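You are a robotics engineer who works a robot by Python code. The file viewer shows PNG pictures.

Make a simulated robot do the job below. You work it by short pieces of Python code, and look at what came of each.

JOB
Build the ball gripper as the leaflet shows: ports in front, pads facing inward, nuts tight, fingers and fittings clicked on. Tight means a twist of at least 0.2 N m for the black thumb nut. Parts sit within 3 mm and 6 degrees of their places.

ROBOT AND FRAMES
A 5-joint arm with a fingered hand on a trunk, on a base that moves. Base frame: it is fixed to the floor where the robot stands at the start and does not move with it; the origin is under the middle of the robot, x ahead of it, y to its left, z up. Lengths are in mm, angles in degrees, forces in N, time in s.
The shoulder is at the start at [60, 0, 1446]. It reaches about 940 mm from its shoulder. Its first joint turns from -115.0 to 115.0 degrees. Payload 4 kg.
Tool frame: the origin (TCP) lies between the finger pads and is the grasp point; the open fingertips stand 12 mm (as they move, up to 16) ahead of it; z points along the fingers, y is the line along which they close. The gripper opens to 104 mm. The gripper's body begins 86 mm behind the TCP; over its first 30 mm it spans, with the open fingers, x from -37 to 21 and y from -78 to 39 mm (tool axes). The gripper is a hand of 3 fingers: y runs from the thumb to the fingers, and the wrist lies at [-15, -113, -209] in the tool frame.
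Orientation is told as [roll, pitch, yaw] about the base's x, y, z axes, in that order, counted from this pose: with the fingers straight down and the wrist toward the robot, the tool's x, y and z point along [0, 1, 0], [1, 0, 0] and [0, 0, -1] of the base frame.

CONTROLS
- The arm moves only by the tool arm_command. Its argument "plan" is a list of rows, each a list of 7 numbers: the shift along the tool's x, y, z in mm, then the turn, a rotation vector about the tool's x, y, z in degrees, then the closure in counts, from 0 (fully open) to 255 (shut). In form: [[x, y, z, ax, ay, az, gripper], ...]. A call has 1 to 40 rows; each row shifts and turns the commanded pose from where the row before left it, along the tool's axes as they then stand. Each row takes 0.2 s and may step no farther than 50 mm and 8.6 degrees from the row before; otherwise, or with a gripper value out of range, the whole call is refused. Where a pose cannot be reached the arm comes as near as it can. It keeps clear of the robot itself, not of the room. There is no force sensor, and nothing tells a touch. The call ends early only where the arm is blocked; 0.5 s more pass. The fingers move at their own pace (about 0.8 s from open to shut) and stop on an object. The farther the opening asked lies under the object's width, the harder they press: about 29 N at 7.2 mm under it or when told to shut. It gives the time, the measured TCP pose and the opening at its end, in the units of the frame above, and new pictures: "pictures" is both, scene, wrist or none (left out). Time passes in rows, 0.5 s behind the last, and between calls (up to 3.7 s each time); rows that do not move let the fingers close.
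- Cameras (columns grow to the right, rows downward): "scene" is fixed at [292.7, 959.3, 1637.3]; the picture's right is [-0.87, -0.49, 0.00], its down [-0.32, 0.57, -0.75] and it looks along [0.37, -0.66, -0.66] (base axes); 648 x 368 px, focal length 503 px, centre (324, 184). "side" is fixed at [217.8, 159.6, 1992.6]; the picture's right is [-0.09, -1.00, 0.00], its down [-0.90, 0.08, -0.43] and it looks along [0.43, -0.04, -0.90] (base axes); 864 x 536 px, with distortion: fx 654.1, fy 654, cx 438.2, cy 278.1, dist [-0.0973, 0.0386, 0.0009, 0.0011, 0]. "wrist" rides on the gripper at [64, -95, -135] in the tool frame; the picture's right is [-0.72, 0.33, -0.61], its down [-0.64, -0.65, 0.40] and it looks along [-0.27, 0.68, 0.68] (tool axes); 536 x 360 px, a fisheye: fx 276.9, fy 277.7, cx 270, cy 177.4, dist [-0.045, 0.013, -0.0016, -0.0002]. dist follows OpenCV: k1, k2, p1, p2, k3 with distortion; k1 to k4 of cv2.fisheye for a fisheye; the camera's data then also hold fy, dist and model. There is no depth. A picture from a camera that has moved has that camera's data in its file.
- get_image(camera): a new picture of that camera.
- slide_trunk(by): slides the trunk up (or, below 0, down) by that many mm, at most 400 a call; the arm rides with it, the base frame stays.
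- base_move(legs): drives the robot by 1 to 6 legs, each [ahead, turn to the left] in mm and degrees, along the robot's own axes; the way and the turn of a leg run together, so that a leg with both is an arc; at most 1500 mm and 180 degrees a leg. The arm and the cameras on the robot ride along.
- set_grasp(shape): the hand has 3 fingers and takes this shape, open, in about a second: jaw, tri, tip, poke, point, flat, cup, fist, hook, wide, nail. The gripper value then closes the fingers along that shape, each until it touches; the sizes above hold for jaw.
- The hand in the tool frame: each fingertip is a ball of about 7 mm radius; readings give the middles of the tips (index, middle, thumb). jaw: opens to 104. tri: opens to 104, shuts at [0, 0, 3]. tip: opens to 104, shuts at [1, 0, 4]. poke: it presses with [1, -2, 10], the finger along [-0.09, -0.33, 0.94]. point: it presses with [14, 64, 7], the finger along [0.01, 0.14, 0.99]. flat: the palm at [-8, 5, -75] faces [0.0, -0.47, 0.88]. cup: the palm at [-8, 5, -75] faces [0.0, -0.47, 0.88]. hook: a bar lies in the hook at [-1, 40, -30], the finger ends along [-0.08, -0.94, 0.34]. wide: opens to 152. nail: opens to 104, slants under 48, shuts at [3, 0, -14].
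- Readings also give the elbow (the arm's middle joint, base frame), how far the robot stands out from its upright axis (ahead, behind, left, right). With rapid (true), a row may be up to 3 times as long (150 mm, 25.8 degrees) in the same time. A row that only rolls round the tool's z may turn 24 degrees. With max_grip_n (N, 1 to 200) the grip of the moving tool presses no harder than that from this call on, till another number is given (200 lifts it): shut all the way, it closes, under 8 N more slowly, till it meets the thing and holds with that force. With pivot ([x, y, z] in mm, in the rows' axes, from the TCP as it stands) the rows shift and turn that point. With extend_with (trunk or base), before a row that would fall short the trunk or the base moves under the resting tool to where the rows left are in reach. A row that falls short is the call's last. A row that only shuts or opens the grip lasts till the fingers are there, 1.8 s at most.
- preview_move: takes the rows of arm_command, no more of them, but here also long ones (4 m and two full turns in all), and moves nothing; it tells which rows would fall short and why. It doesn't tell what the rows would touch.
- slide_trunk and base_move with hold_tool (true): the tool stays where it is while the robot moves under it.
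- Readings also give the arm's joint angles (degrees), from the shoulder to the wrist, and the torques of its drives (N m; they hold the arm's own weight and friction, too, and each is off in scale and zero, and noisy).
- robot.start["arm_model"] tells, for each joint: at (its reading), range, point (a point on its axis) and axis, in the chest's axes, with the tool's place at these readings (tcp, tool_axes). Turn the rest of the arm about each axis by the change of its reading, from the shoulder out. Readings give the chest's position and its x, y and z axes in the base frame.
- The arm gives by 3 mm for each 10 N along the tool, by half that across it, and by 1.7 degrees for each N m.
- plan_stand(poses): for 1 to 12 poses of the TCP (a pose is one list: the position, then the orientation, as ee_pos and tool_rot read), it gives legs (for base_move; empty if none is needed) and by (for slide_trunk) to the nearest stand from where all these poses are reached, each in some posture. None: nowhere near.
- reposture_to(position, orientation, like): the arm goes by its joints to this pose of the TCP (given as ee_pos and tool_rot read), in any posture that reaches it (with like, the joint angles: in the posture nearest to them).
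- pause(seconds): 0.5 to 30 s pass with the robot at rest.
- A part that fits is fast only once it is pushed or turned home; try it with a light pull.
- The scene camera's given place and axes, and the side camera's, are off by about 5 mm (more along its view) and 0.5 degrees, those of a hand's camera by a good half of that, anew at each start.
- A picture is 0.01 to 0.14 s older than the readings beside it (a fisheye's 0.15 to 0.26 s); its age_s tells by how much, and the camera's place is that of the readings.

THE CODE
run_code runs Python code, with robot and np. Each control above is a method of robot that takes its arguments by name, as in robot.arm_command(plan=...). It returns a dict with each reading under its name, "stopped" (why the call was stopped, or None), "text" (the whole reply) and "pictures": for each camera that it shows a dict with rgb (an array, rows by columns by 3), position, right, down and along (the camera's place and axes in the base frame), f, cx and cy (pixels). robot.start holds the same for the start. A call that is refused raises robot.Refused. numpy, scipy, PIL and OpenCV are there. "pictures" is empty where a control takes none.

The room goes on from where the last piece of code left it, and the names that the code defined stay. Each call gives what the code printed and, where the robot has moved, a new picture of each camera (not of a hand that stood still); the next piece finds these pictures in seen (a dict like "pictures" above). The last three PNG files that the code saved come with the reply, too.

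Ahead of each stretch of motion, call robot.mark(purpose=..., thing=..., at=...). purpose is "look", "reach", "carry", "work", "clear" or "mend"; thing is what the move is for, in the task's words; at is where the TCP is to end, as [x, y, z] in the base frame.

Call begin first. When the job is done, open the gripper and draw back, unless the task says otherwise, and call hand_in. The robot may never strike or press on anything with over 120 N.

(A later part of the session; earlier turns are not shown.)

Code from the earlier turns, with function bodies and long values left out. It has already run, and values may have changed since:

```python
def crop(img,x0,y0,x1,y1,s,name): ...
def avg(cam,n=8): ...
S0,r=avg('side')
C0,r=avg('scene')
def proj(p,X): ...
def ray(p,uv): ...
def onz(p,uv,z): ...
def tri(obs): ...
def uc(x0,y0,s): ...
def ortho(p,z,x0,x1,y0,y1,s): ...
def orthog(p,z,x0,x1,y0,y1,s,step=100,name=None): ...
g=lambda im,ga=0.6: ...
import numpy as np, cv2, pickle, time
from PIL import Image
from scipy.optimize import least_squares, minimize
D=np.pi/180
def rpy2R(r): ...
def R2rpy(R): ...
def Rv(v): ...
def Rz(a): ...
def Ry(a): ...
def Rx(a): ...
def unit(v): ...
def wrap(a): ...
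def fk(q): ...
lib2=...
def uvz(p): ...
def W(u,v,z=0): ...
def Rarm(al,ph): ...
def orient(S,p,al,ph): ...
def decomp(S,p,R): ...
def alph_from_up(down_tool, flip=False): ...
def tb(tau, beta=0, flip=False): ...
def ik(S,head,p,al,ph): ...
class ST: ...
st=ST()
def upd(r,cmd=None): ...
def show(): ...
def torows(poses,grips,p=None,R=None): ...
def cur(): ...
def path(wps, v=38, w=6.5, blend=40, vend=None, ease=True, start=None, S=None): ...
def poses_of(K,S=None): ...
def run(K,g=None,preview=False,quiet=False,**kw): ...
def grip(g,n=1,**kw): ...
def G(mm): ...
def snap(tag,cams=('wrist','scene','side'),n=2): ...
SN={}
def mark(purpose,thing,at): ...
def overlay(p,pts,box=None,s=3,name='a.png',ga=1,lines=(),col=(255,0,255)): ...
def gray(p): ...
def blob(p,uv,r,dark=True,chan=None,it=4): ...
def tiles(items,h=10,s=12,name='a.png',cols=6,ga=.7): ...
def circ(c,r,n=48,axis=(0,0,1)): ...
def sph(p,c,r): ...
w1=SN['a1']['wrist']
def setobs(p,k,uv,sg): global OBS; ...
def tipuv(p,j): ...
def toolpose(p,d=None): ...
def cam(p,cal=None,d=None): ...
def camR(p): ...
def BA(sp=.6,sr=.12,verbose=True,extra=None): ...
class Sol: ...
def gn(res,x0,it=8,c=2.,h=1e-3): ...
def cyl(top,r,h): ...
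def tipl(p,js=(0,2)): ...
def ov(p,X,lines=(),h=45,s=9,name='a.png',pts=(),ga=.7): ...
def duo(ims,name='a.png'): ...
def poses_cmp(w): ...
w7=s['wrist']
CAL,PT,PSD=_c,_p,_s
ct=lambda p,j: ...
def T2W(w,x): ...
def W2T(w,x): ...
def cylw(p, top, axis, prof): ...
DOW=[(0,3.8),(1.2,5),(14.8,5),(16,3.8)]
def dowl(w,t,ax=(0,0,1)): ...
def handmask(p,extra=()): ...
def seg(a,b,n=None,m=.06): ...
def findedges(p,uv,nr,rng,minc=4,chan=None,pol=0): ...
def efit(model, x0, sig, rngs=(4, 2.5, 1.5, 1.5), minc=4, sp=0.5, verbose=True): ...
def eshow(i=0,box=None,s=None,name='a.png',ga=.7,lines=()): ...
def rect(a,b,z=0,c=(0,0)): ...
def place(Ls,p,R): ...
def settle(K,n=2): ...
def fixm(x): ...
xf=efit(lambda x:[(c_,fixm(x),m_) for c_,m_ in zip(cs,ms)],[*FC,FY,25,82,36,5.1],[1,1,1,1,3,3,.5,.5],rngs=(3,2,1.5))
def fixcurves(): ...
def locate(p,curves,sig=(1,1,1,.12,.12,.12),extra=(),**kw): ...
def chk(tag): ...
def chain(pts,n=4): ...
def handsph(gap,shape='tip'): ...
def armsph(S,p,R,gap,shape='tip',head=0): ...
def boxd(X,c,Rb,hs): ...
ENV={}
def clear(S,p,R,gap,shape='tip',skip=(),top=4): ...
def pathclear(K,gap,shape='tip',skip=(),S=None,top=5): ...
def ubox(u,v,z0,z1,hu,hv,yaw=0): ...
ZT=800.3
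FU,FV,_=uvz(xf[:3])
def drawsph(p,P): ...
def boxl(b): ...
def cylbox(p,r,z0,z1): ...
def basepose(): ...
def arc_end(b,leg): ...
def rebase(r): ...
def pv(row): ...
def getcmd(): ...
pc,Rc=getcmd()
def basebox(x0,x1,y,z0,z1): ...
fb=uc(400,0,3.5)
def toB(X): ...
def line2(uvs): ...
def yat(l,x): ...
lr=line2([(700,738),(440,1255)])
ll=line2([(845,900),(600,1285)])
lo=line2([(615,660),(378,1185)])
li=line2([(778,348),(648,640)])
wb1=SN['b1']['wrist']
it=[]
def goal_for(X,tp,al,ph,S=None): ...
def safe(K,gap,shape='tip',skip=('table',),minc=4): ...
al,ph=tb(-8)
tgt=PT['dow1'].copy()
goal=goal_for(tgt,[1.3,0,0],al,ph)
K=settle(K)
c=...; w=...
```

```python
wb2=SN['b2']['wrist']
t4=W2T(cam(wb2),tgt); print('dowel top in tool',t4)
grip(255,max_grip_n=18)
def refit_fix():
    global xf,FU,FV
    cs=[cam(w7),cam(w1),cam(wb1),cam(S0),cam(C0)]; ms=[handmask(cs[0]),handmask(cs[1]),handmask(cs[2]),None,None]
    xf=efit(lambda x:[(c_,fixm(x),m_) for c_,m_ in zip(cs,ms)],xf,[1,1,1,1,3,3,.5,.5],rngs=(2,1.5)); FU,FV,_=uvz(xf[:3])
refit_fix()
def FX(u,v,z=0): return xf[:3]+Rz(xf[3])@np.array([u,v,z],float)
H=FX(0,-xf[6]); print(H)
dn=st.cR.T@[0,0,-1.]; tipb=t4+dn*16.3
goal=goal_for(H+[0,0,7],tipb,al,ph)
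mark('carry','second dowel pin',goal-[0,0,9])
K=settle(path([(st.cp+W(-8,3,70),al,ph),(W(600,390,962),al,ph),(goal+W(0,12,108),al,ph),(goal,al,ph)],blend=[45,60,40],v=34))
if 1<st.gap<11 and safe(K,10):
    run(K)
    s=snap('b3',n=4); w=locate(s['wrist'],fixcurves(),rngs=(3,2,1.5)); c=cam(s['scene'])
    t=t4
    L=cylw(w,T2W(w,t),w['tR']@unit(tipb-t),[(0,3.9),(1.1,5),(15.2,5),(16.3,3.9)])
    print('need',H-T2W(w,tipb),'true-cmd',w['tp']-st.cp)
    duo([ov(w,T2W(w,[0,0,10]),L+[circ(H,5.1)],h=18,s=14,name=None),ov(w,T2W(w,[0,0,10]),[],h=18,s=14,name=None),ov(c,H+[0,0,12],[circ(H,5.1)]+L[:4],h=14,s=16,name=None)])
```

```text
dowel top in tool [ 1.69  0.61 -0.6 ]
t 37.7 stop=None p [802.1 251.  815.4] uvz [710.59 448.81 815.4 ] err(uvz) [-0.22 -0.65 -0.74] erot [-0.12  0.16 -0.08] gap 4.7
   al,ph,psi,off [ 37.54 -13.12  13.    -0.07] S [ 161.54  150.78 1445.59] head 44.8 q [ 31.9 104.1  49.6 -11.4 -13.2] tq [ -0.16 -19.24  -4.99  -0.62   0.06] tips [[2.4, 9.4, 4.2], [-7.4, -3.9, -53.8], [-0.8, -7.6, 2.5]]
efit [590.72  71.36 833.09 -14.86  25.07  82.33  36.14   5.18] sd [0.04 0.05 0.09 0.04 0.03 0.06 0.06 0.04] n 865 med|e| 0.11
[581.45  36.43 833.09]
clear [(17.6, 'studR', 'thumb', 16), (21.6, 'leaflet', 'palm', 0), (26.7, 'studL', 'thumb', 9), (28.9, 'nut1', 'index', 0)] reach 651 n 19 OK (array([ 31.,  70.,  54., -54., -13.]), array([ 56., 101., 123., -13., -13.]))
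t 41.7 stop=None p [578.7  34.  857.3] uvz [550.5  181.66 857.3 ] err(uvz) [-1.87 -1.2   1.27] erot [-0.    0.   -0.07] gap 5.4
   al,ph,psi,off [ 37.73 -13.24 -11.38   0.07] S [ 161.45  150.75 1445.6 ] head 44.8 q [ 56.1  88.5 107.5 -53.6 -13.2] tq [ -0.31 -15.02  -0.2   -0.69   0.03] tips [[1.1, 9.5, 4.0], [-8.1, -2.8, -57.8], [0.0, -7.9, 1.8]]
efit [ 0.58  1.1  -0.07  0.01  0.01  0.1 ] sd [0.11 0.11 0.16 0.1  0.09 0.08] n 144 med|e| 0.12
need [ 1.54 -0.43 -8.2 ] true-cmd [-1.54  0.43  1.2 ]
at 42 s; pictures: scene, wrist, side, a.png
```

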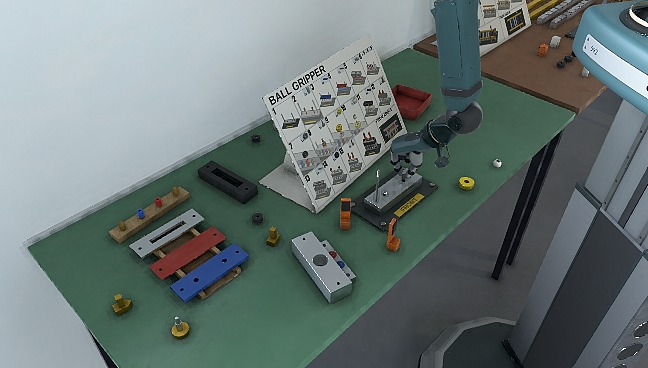

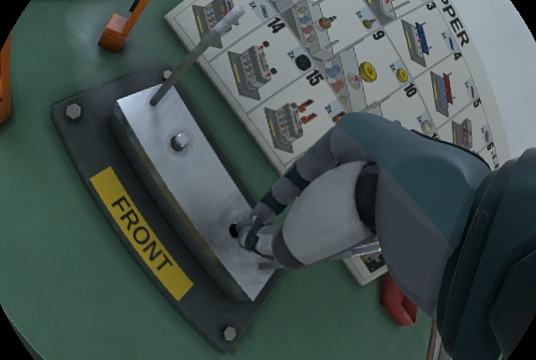

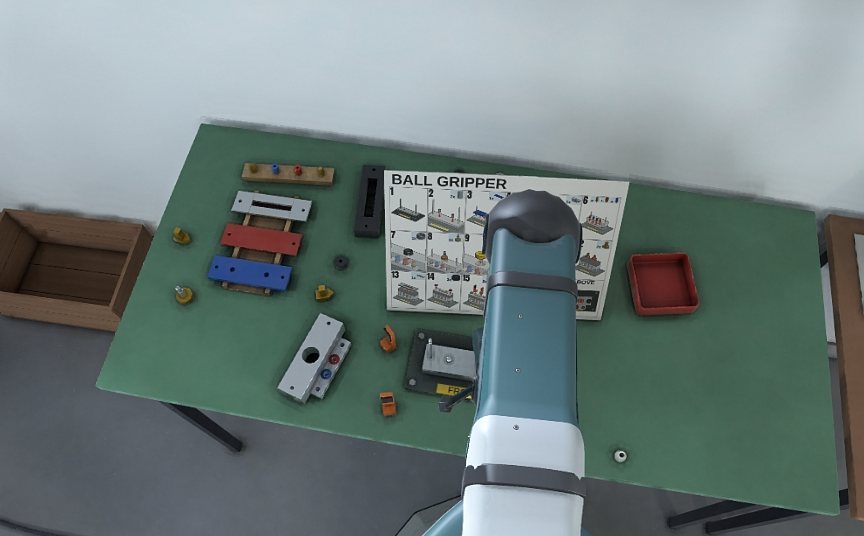

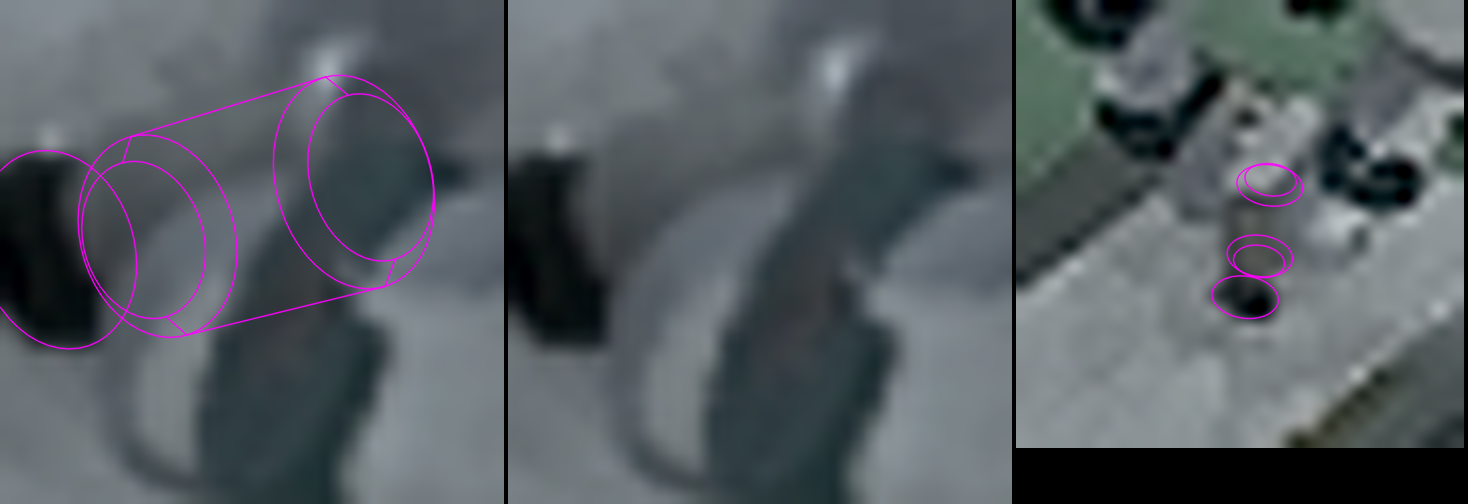

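```python
def pxshift(w,tpt,duv):
    X=T2W(w,tpt); return W2T(w,onz(w,proj(w,X)[0]+duv,X[2]))
ims=[]
for dt,db in (((.3,-2.5),(-.6,-2.0)),((.3,-2.5),(-.4,-1.4)),((.3,-2.5),(-.6,-2.6))):
    t=pxshift(w,t4,dt); b=pxshift(w,t4+dn*16.3,db); print(t,b)
    L=cylw(w,T2W(w,t),w['tR']@unit(b-t),[(0,3.9),(1.1,5),(15.2,5),(16.3,3.9)])
    ims.append(ov(w,T2W(w,[0,0,9]),L,h=18,s=14,name=None,ga=1))
q=proj(w,T2W(w,[0,0,9]))[0].astype(int); a=w['rgb'][q[1]-18:q[1]+18,q[0]-18:q[0]+18].astype(float)
a=cv2.resize(np.clip((a-40)*4,0,255).astype(np.uint8),None,fx=14,fy=14,interpolation=cv2.INTER_CUBIC)
ims=[np.where((i[...,0:1]>200)&(i[...,1:2]<90),i,a) for i in ims]
Image.fromarray(np.vstack([np.hstack(ims[:2]),np.hstack([ims[2],a])])).save('a.png')
```

```text
[ 2.28  2.24 -0.68] [ 5.07  1.49 15.39]
[ 2.28  2.24 -0.68] [ 4.72  1.24 15.44]
[ 2.28  2.24 -0.68] [ 5.28  1.85 15.36]
at 42 s; pictures: a.png
```

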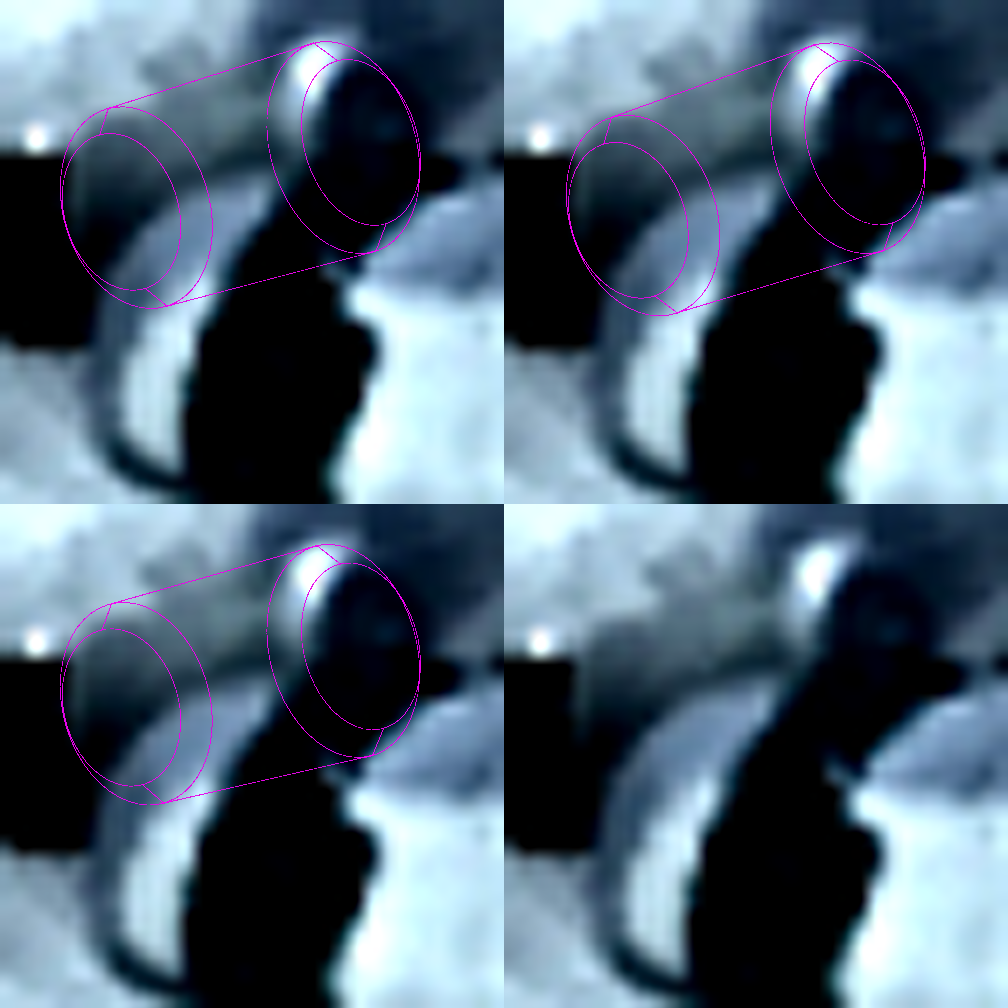

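```python
t=np.array([2.1,2.3,-.7]); tipb=np.array([4.6,1.2,15.45])
need=H-T2W(w,tipb); print(need)
p0=st.cp+[need[0]-.3,need[1]+.2,0]
K=settle(np.array([np.r_[p0+[0,0,z],al,ph] for z in (-2,-4.5,-6.5,need[2]+.3,need[2]-1.2,need[2]-2.4)]))
run(K)
w=chk('b4')
```

```text
[ 0.94 -1.07 -8.2 ]
t 43.4 stop=None p [580.   34.4 846.6] uvz [551.65 182.38 846.6 ] err(uvz) [-1.56  0.19  1.17] erot [-0.    0.    0.03] gap 4.3
   al,ph,psi,off [ 37.73 -13.21 -11.35   0.05] S [ 161.32  151.23 1446.21] head 44.8 q [ 56.1  90.2 105.5 -53.3 -13.2] tq [ -0.95 -14.34  -0.3   -0.31   0.1 ] tips [[1.1, 9.5, 4.0], [-8.1, -2.8, -57.8], [0.9, -9.3, 2.3]]
efit [-0.14  0.37  0.17 -0.01  0.05  0.09] sd [0.13 0.1  0.16 0.1  0.09 0.08] n 134 med|e| 0.16
need [ 0.37 -0.73  2.26] true-cmd [-1.6   0.96  1.34] z 846.7689522882184
at 43 s; pictures: scene, wrist, side, a.png
```

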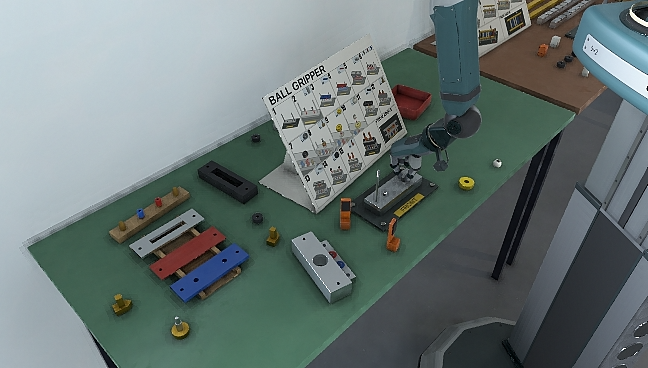

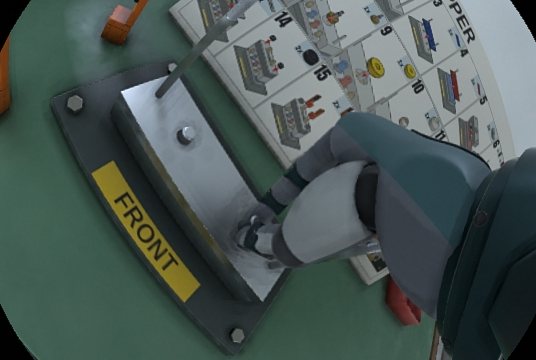

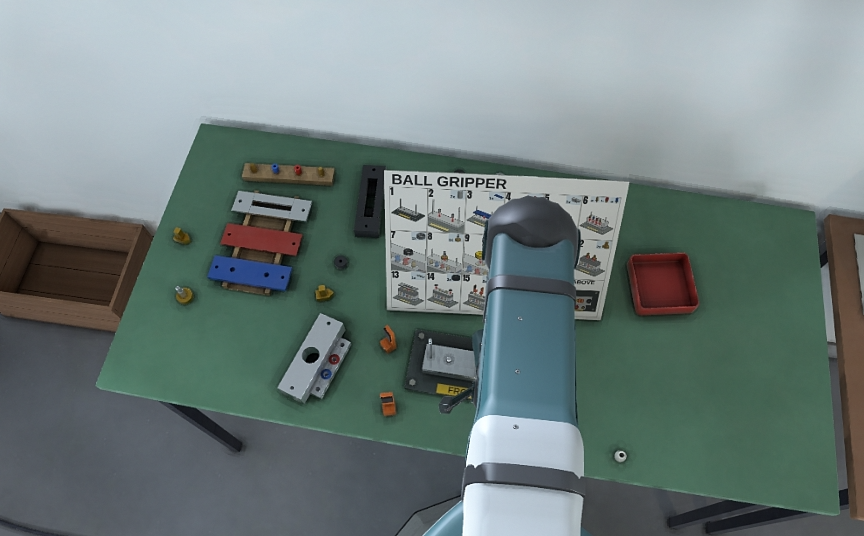

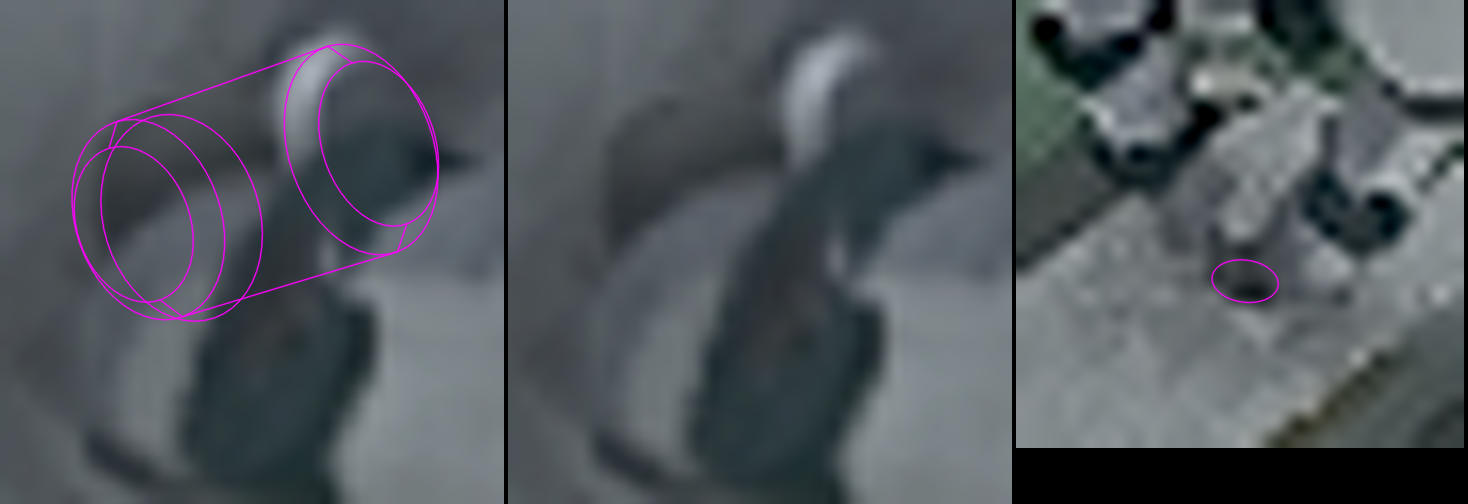

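```python
p0=st.cp+[0,0,.6]
K=np.array([np.r_[p0,al,ph],np.r_[p0+[0,0,.4],al,ph],np.r_[p0+[0,0,1.5],al,ph],np.r_[p0+[0,0,2.5],al,ph]])
mark('clear','second dowel pin',p0+[0,0,2.5])
run(settle(K,1),g=[255,G(10),G(18),G(24),G(24)])
s=snap('b5',n=3)
w=locate(s['wrist'],fixcurves(),rngs=(3,2,1.5)); c=cam(s['scene'])
L=cylw(w,H+[0,0,8],[0,0,-1],[(0,3.9),(1.1,5),(8,5)]); H2=FX(0,xf[6]); L2=cylw(w,H2+[0,0,8],[0,0,-1],[(0,3.9),(1.1,5),(8,5)])
duo([ov(w,H+[0,0,8],L,h=22,s=12,name=None),ov(w,H2+[0,0,8],L2,h=22,s=12,name=None),ov(c,H+[0,0,8],[circ(H,5.1)],h=14,s=16,name=None)])
```

```text
t 45.3 stop=None p [581.2  34.  848.6] uvz [552.92 182.3  848.6 ] err(uvz) [-0.3   0.12  0.07] erot [-0.1  -0.02  0.1 ] gap 26.1
   al,ph,psi,off [ 37.75 -13.27 -11.34  -0.03] S [ 161.68  151.43 1446.2 ] head 44.8 q [ 56.3  89.9 105.7 -53.3 -13.4] tq [ -0.54 -15.07  -0.17  -0.62   0.06] tips [[-0.4, 19.8, 3.9], [-9.2, -4.1, -50.5], [-0.4, -20.3, 3.1]]
efit [-1.03 -0.37 -0.09  0.04  0.04  0.07] sd [0.13 0.1  0.16 0.1  0.09 0.08] n 144 med|e| 0.22
at 45 s; pictures: scene, wrist, side, a.png
```

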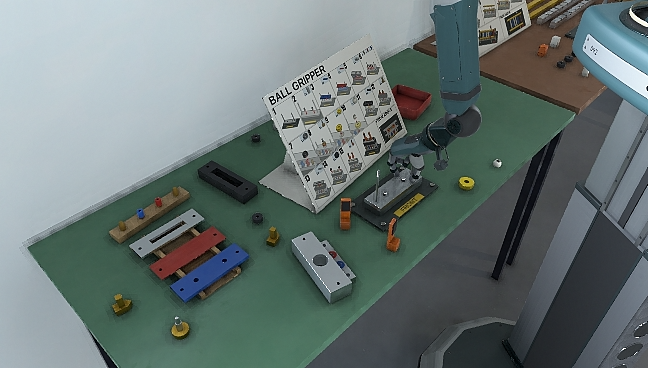

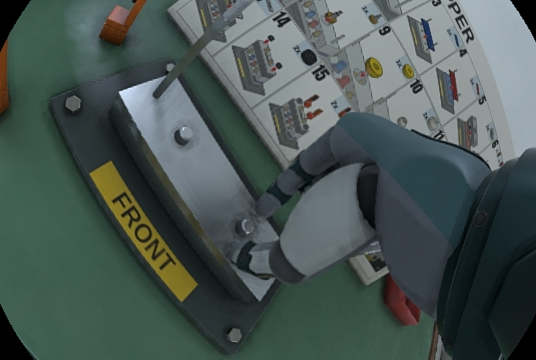

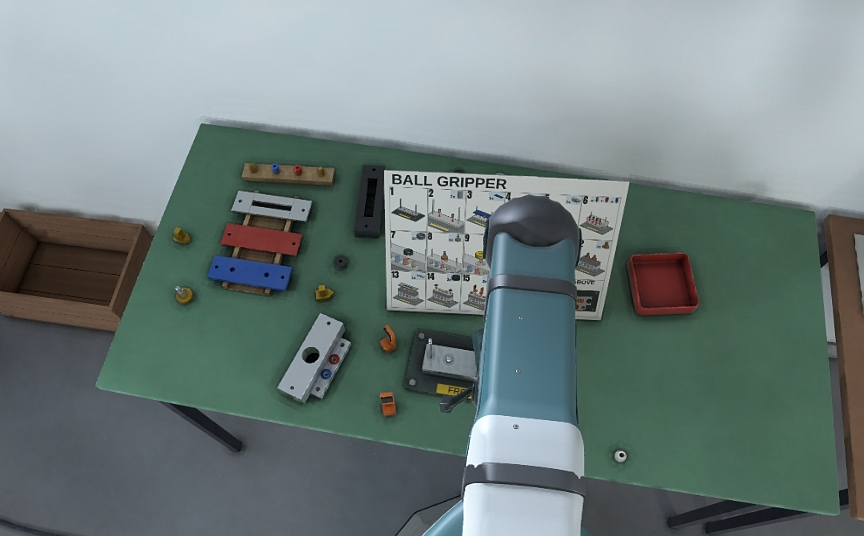

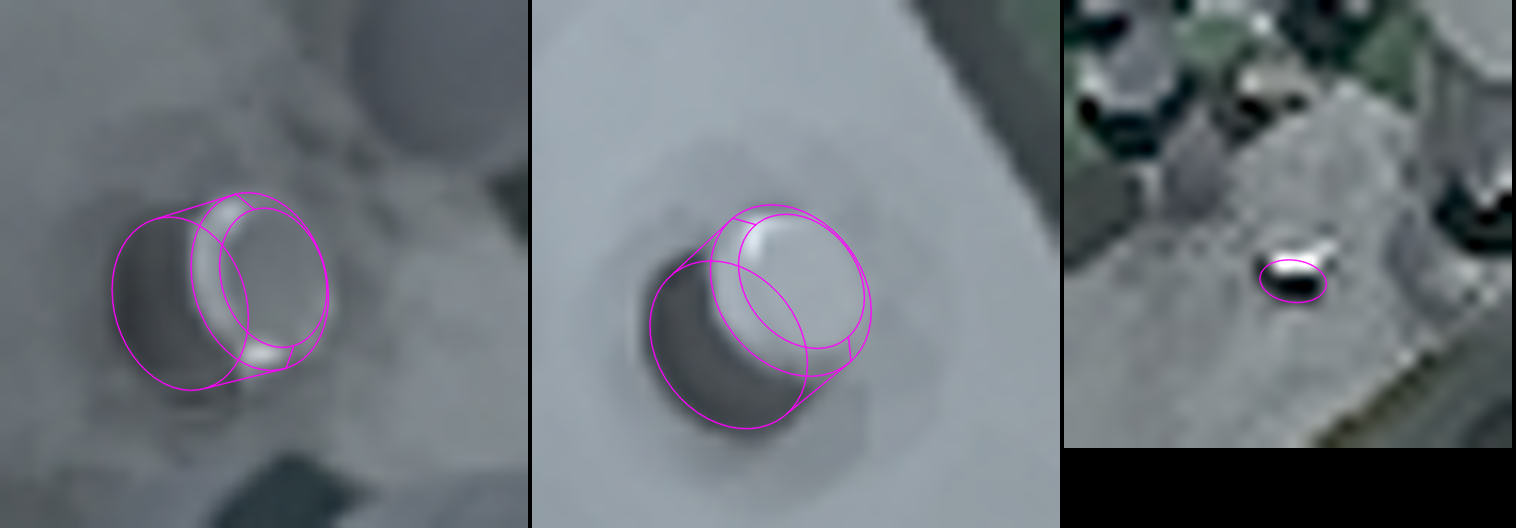

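```python
for tg in ('a8','a11'): locate(SN[tg]['wrist'],fixcurves(),rngs=(2,1.5),verbose=False)
ims=[]
STUD=[(0,1.8),(1.5,3),(18,3),(92,3)]
for tg,sg in (('a1',1),('a1',-1),('a7',1),('a7',-1),('b3',1),('a8',-1)):
    w=cam(SN[tg]['wrist']); top=FX(0,70*sg,92)
    ims.append(ov(w,top-[0,0,10],cylw(w,top,[0,0,-1],STUD),h=26,s=10,name=None,ga=.9))
ims=[cv2.copyMakeBorder(i,0,520-i.shape[0],0,520-i.shape[1],cv2.BORDER_CONSTANT) for i in ims]
Image.fromarray(np.vstack([np.hstack(ims[:3]),np.hstack(ims[3:])])).save('a.png')
crop(g(wb2['rgb'],.8),105,0,365,170,6,'b.png')
cS=cam(S0); cC=cam(C0)
def platem(x,rh=3.4,extra=()): return place(rect(25,82)+[circ([0,s_*70,0],rh,16) for s_ in (1,-1)]+list(extra),x[:3],Rz(x[3]))
PL={}
for k,a,b in (('blue','blueL','blueR'),('red','redL','redR'),('cov','covL','covR')):
    PL[k]=np.r_[(PT[a]+PT[b])/2,np.degrees(np.arctan2(*(PT[a]-PT[b])[[1,0]]))-90]; print(k,PL[k],uvz(PL[k][:3]),np.linalg.norm(PT[a]-PT[b]))
```

```text
blue [822.46 488.27 821.49 -14.76] [669.26 683.34 821.49] 140.18823013241501
red [900.   467.82 815.7  -14.49] [749.44 683.51 815.7 ] 140.16426932669157
cov [977.25 447.64 819.33 -14.68] [829.29 683.87 819.33] 140.1978624795276
at 45 s; pictures: a.png, b.png
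```

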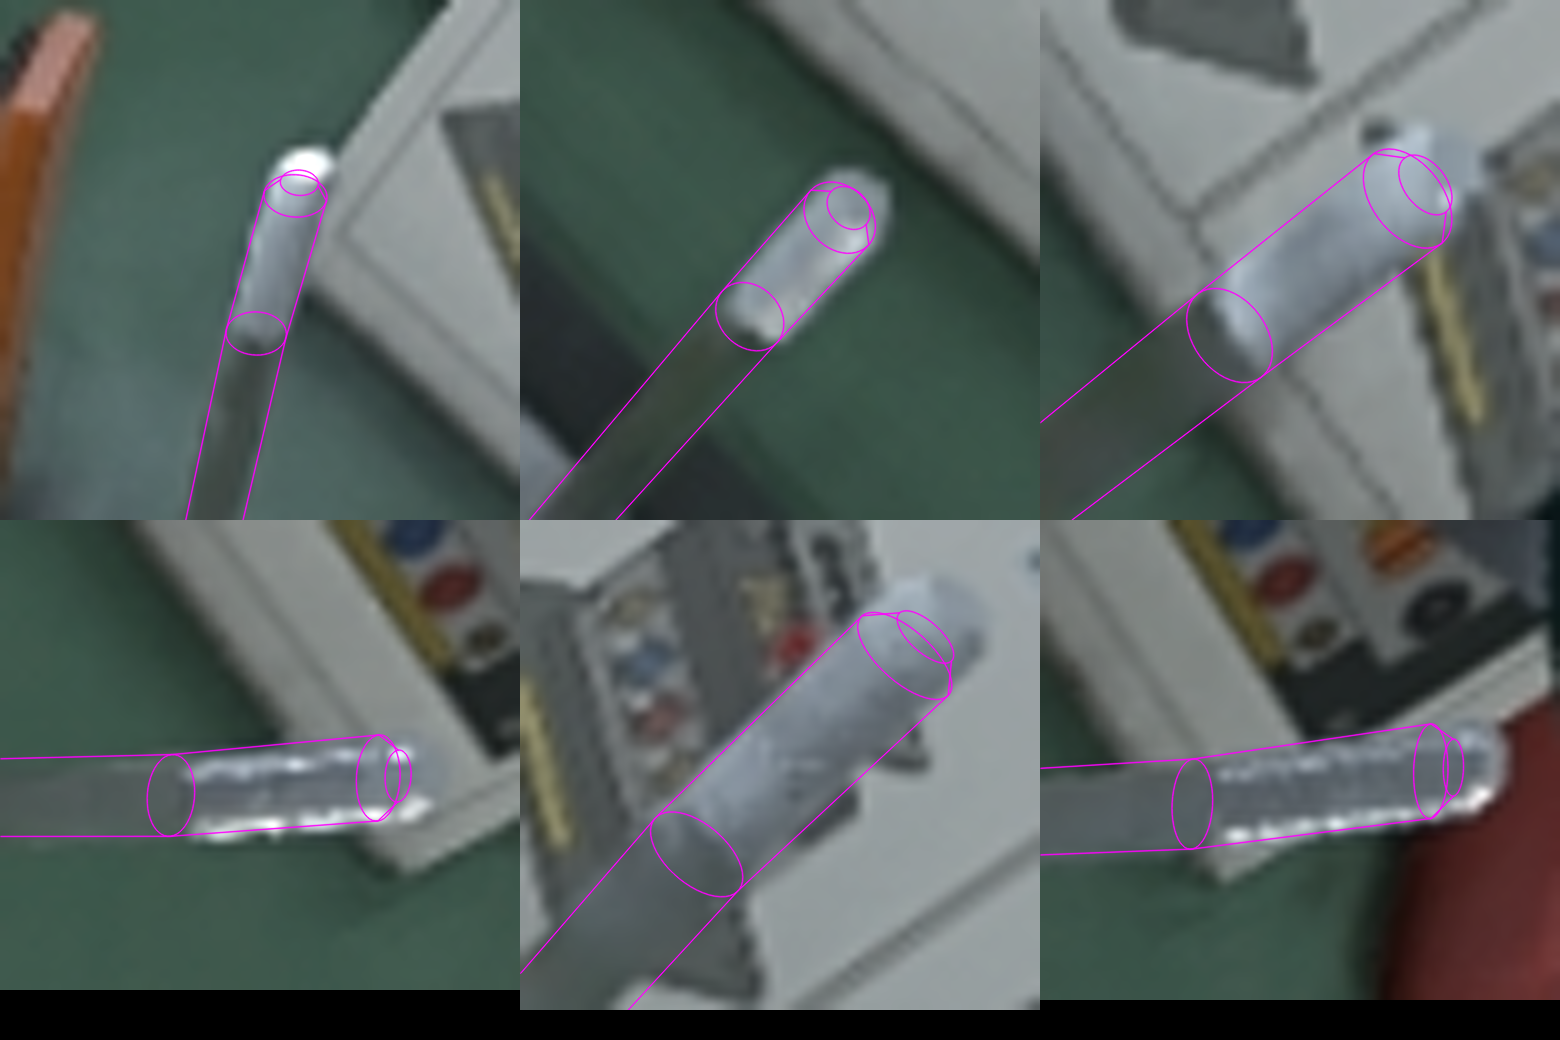

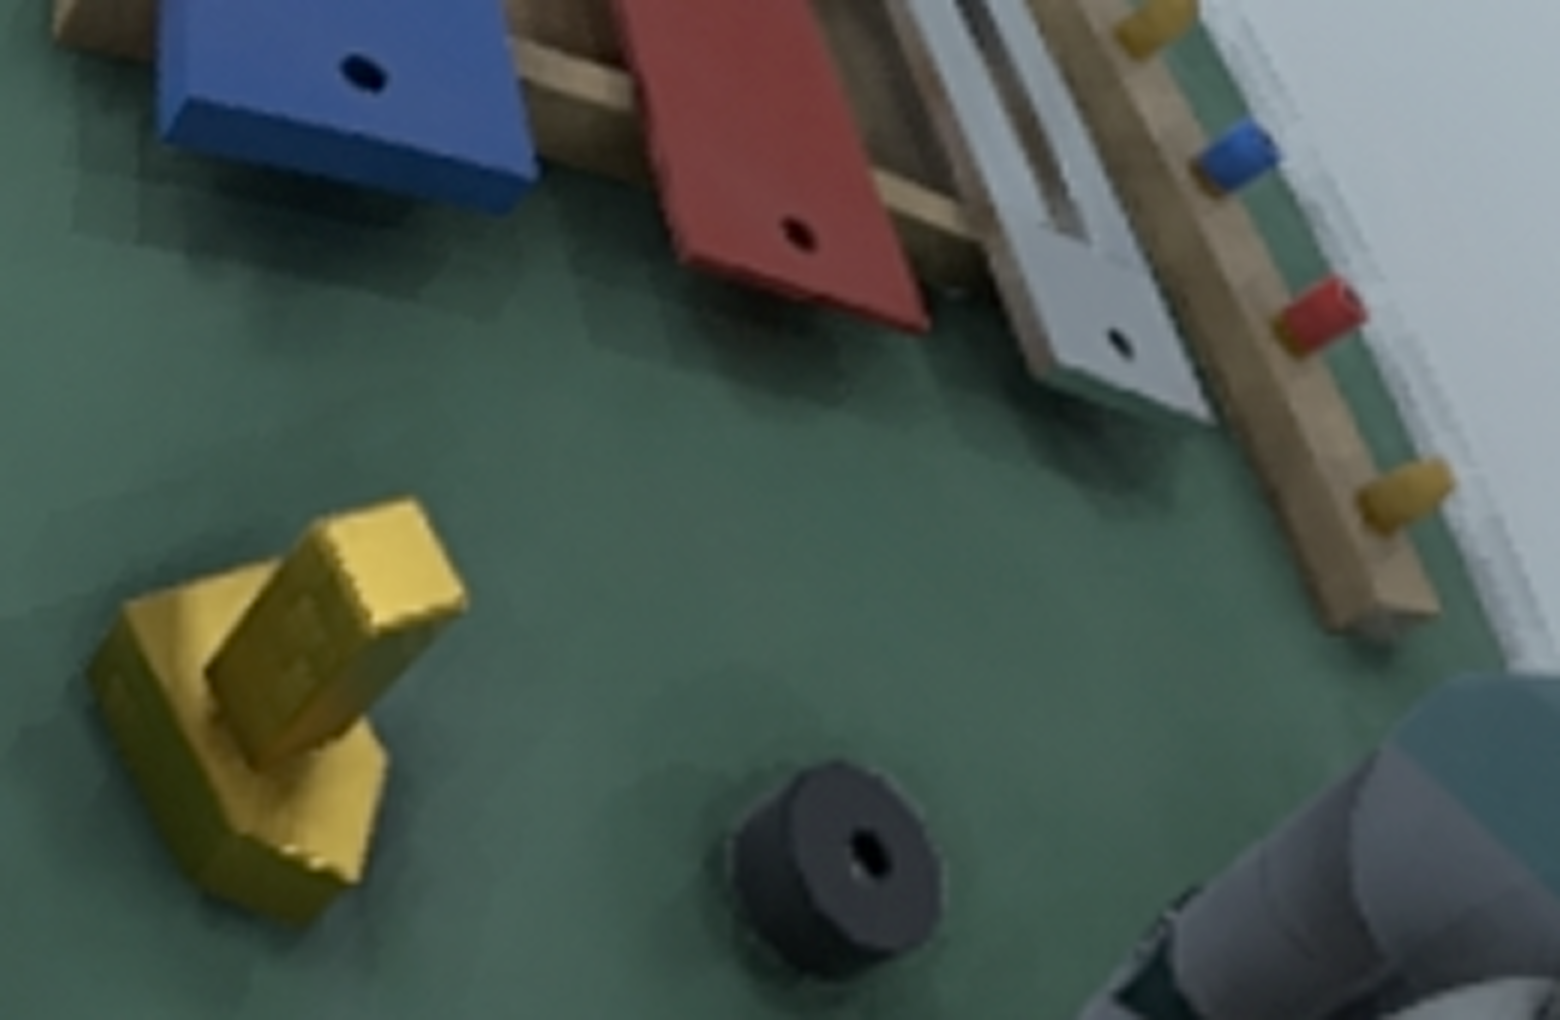

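```python
ENV['studL']=ubox(FU,FV+70,833,928.5,3.3,3.3); ENV['studR']=ubox(FU,FV-70,833,928.5,3.3,3.3)
K=path([(st.cp+[0,0,95],al,ph),(st.cp+W(5,8,122),37,0)],blend=25)
mark('clear','second dowel pin',K[-1][:3])
if safe(K,24):
    run(K)
    mark('reach','blue plate',PL['blue'][:3])
    r=robot.set_grasp(shape='jaw'); upd(r); st.g=0; show()
    b=basepose(); t1=90-b[2]; ch=(160-b[0])/np.cos((b[2]+t1/2)*D); l1=[ch/np.sinc(t1/360),t1]; b1=arc_end(b,l1); l2=[608-b1[1],0]
    print(b,l1,b1,l2)
    def drive(legs,**kw):
        r=robot.base_move(legs=[[float(x) for x in l] for l in legs],**kw); upd(r)
        if r['stopped'] or 'cut short' in r['text'] or 'bump' in r['text']: print(r['text'])
        st.cp,st.cR=getcmd(); show(); print('base',basepose(),'cmd off',np.array(decomp(st.S,st.cp,st.cR)))
        return r
    drive([l1,l2])
```

```text
Traceback (most recent call last):
  File "code46", line 5, in <module>
    if safe(K,24):
       ~~~~^^^^^^
  File "code40", line 10, in safe
    o,dm=pathclear(K,gap,shape,skip)
         ~~~~~~~~~^^^^^^^^^^^^^^^^^^
TypeError: unsupported operand type(s) for ** or pow(): 'list' and 'int'
at 45 s; pictures: none, as the robot has not moved
```

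```python
src=lib2[lib2.index('L1=np.hypot'):lib2.index('class ST')].replace('L1','LNK1').replace('L2','LNK2').replace('O1','OFF1').replace('O2','OFF2'); exec(src)
def drive(legs,**kw):
    r=robot.base_move(legs=[[float(x) for x in l] for l in legs],**kw); upd(r)
    if r['stopped'] or 'cut short' in r['text'] or 'bump' in r['text']: print(r['text'])
    st.cp,st.cR=getcmd(); show(); print('base',basepose(),'cmd off',np.array(decomp(st.S,st.cp,st.cR)))
    return r
K=path([(st.cp+[0,0,95],al,ph),(st.cp+W(5,8,122),37,0)],blend=25)
mark('clear','second dowel pin',K[-1][:3])
if safe(K,24):
    run(K)
    mark('reach','blue plate',PL['blue'][:3])
    r=robot.set_grasp(shape='jaw'); upd(r); st.g=0; show()
    b=basepose(); t1=90-b[2]; ch=(160-b[0])/np.cos((b[2]+t1/2)*D); l1=[ch/np.sinc(t1/360),t1]; b1=arc_end(b,l1); l2=[608-b1[1],0]
    print(b,l1,b1,l2)
    drive([l1,l2])
```

```text
clear [(17.1, 'studR', 'middle', 0), (72.8, 'studL', 'palm', 0), (101.2, 'leaflet', 'index', 0), (129.6, 'f2', 'cam', 0)] reach 467 n 7 OK (array([ 56.,  69., 108., -54., -13.]), array([ 56.,  88., 124., -50.,   0.]))
t 47.1 stop=None p [587.4  39.3 970.5] uvz [557.54 189.02 970.5 ] err(uvz) [-0.67 -1.17 -0.03] erot [ 0.12 -0.29 -0.1 ] gap 26.0
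   al,ph,psi,off [ 37.3   -0.06 -11.76   0.18] S [ 161.58  151.41 1446.2 ] head 44.8 q [ 56.3  68.9 124.5 -50.6   0.1] tq [ -0.22 -14.67  -0.71  -0.56  -0.02] tips [[-0.4, 19.8, 3.9], [-9.2, -4.4, -47.0], [-0.4, -20.3, 3.1]]
t 48.0 stop=None p [587.3  39.3 970.3] uvz [557.45 188.99 970.3 ] err(uvz) [-0.77 -1.19 -0.23] erot [ 0.01 -0.2  -0.  ] gap 99.8
   al,ph,psi,off [ 37.2   -0.18 -11.73   0.14] S [ 161.68  151.44 1446.2 ] head 44.8 q [ 56.3  69.  124.5 -50.6   0. ] tq [ -0.41 -14.95  -0.32  -0.74   0.03] tips [[5.3, 59.0, 2.7], [-10.8, 55.8, 3.8], [0.2, -58.4, 2.2]]
[131.15  99.78  59.71] [np.float64(111.70678898828571), np.float64(30.2904045622588)] [160.   206.35  90.  ] [np.float64(401.64563123707325), 0]
t 52.1 stop=None p [698.3 736.5 971.3] uvz [485.44 891.29 971.3 ] err(uvz) [ 0.33 -0.48  0.49] erot [-0.03  0.07  0.  ] gap 101.8
   al,ph,psi,off [37.    0.22 18.57 -0.16] S [ 160.95  659.21 1446.05] head 74.6 q [ 56.3  68.9 124.5 -50.4   0. ] tq [ -0.97 -14.43  -0.42  -0.72   0.08] tips [[5.3, 59.0, 2.7], [-11.1, 58.7, 4.1], [-0.1, -58.9, 1.7]]
base [160.11 599.22  89.48] cmd off [37.07  0.31 18.7  -0.25]
at 52 s; pictures: scene, wrist, side
```

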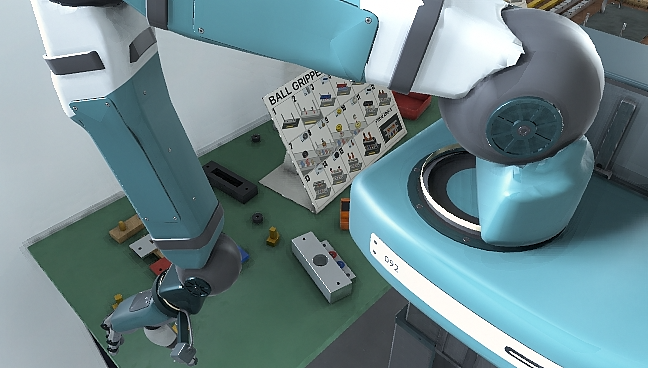

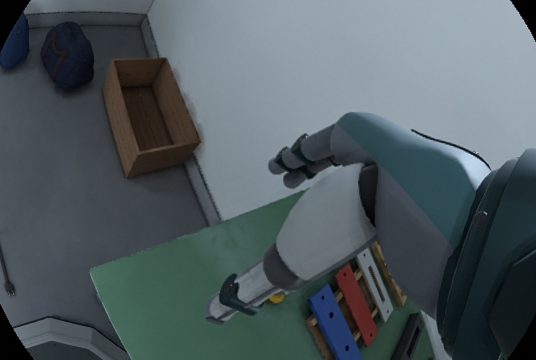

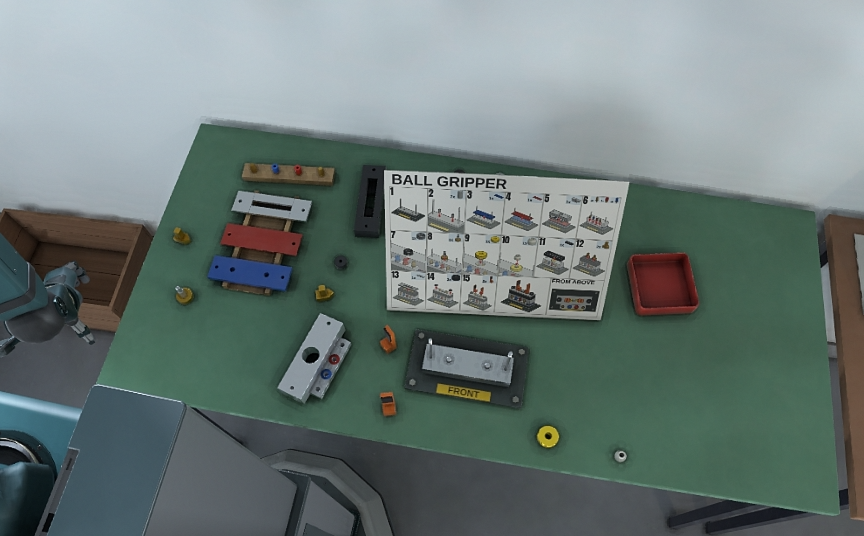

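```python
def yaw_of(R): return np.degrees(np.arctan2(R[1,1],R[0,1]))
def solve_tau(X,tp,yaw,beta=0,flip=False,S=None):
    S=st.S if S is None else S
    def f(t):
        a,p_=tb(t[0],beta,flip); gl=goal_for(X,tp,a,p_,S); return [wrap(yaw_of(orient(S,gl,a,p_)[0])-yaw)]
    t=least_squares(f,[0.1],bounds=(-80,80)).x[0]; a,p_=tb(t,beta,flip)
    return goal_for(X,tp,a,p_,S),a,p_,t
ENV['sl1']=cylbox(PT['sl1'],20,ZT,840); ENV['pist']=cylbox(PT['pist'],15,ZT,852)
goal,al,ph,tau=solve_tau(PL['blue'][:3]-[0,0,4],[-1,0,4.5],PL['blue'][3]); print(goal,al,ph,tau)
K=settle(path([(goal+[0,0,120]+W(-30,40),al,ph),(goal+[0,0,55],al,ph)],blend=70))
if safe(K,100,'jaw'):
    run(K,g=np.minimum(G(64),np.linspace(0,G(64)*1.5,len(K))))
    s=snap('c1',('wrist',),n=3); w=cam(s['wrist']); m=handmask(w)
    ex=[circ([0,s_*36,0],5.3,20) for s_ in (1,-1)]
    x=efit(lambda x:[(w,platem(np.r_[x[:4]],x[4],ex),m)],np.r_[PL['blue'],3.4],[2,2,.7,1,.5]); print(x-np.r_[PL['blue'],0])
    eshow(0,box=(100,60,400,360),s=4)
```

```text
[822.71 489.19 822.  ] 37.00532583413286 1.1267940028778172 0.6781773234542117
clear [(88.8, 'pist', 'thumb', 6), (117.2, 'sl1', 'index', 5), (136.3, 'sl2', 'middle', 9), (151.3, 'nut1', 'middle', 9)] reach 534 n 12 OK (array([ 58.,  69.,  92., -50.,   0.]), array([ 88.,  85., 124., -34.,   1.]))
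t 54.9 stop=None p [824.3 489.3 877.4] uvz [670.77 684.8  877.4 ] err(uvz) [1.51 0.52 0.4 ] erot [-0.08 -0.   -0.04] gap 58.2
   al,ph,psi,off [ 37.     1.08 -13.9   -0.07] S [ 160.35  660.29 1446.31] head 74.6 q [ 88.6  84.8  92.5 -34.3   0.9] tq [ -0.37 -17.51  -2.21  -0.73   0.02] tips [[6.3, 39.5, 5.3], [-11.0, 35.8, 3.4], [-0.4, -30.0, 2.9]]
efit [822.56 487.26 821.45 -15.14   3.11] sd [0.11 0.08 0.19 0.07 0.09] n 151 med|e| 0.27
[ 0.09 -1.02 -0.04 -0.38  3.11]
at 55 s; pictures: scene, wrist, side, a.png
```

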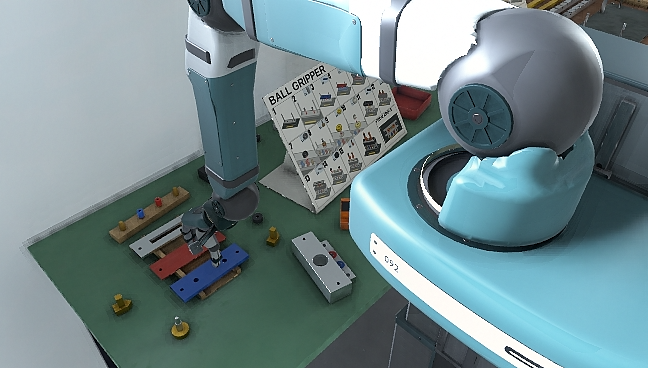

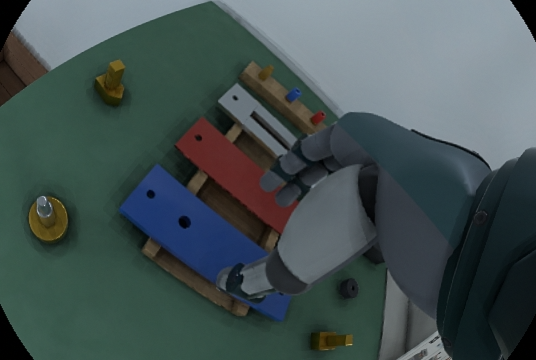

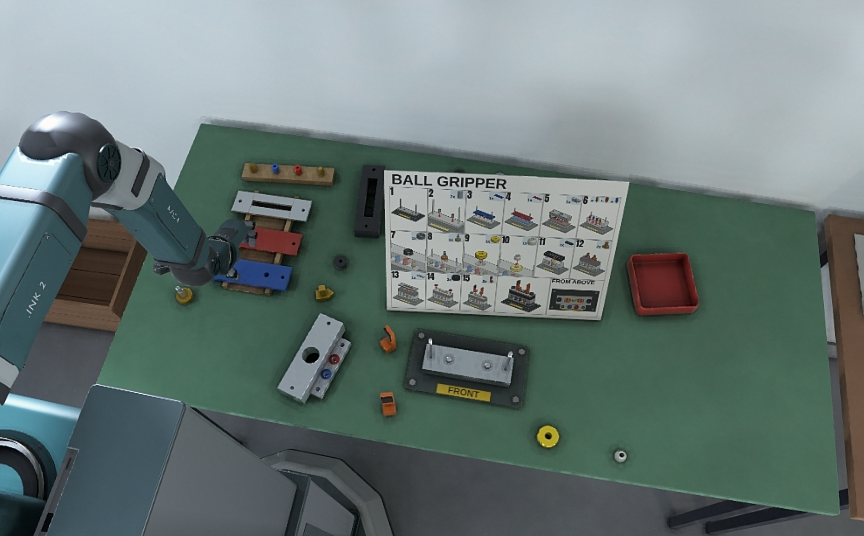

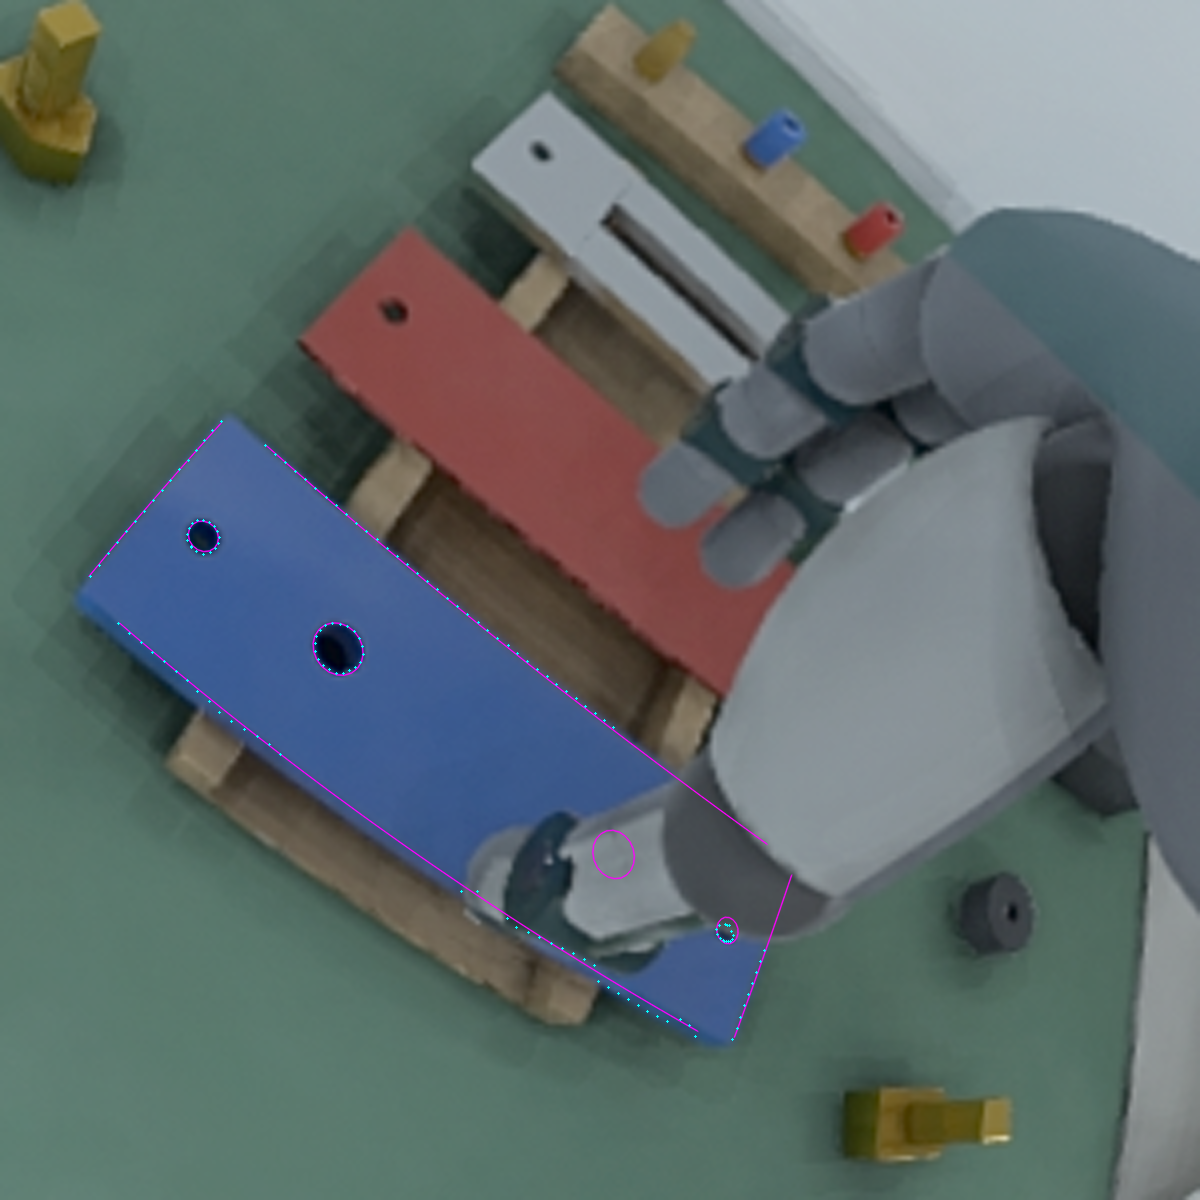

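```python
wc1=SN['c1']['wrist']
rl=[seg(W(640,683+s_*v_,z_),W(860,683+s_*v_,z_),30,0) for s_,v_,z_ in ((1,38,813.5),(1,48,813.5),(1,38,803.5),(-1,38,813.5),(-1,48,813.5),(-1,38,803.5))]
overlay(w,[],(130,100,350,330),5,'a.png',.7,tipl(w,(0,1,2))+rl+[sph(w,T2W(w,[0,-39,3]),7)])
print(st.g,st.tips)
```

```text
98.07692307692307 [[  6.3  39.5   5.3]
 [-11.   35.8   3.4]
 [ -0.4 -30.    2.9]]
at 55 s; pictures: a.png
```

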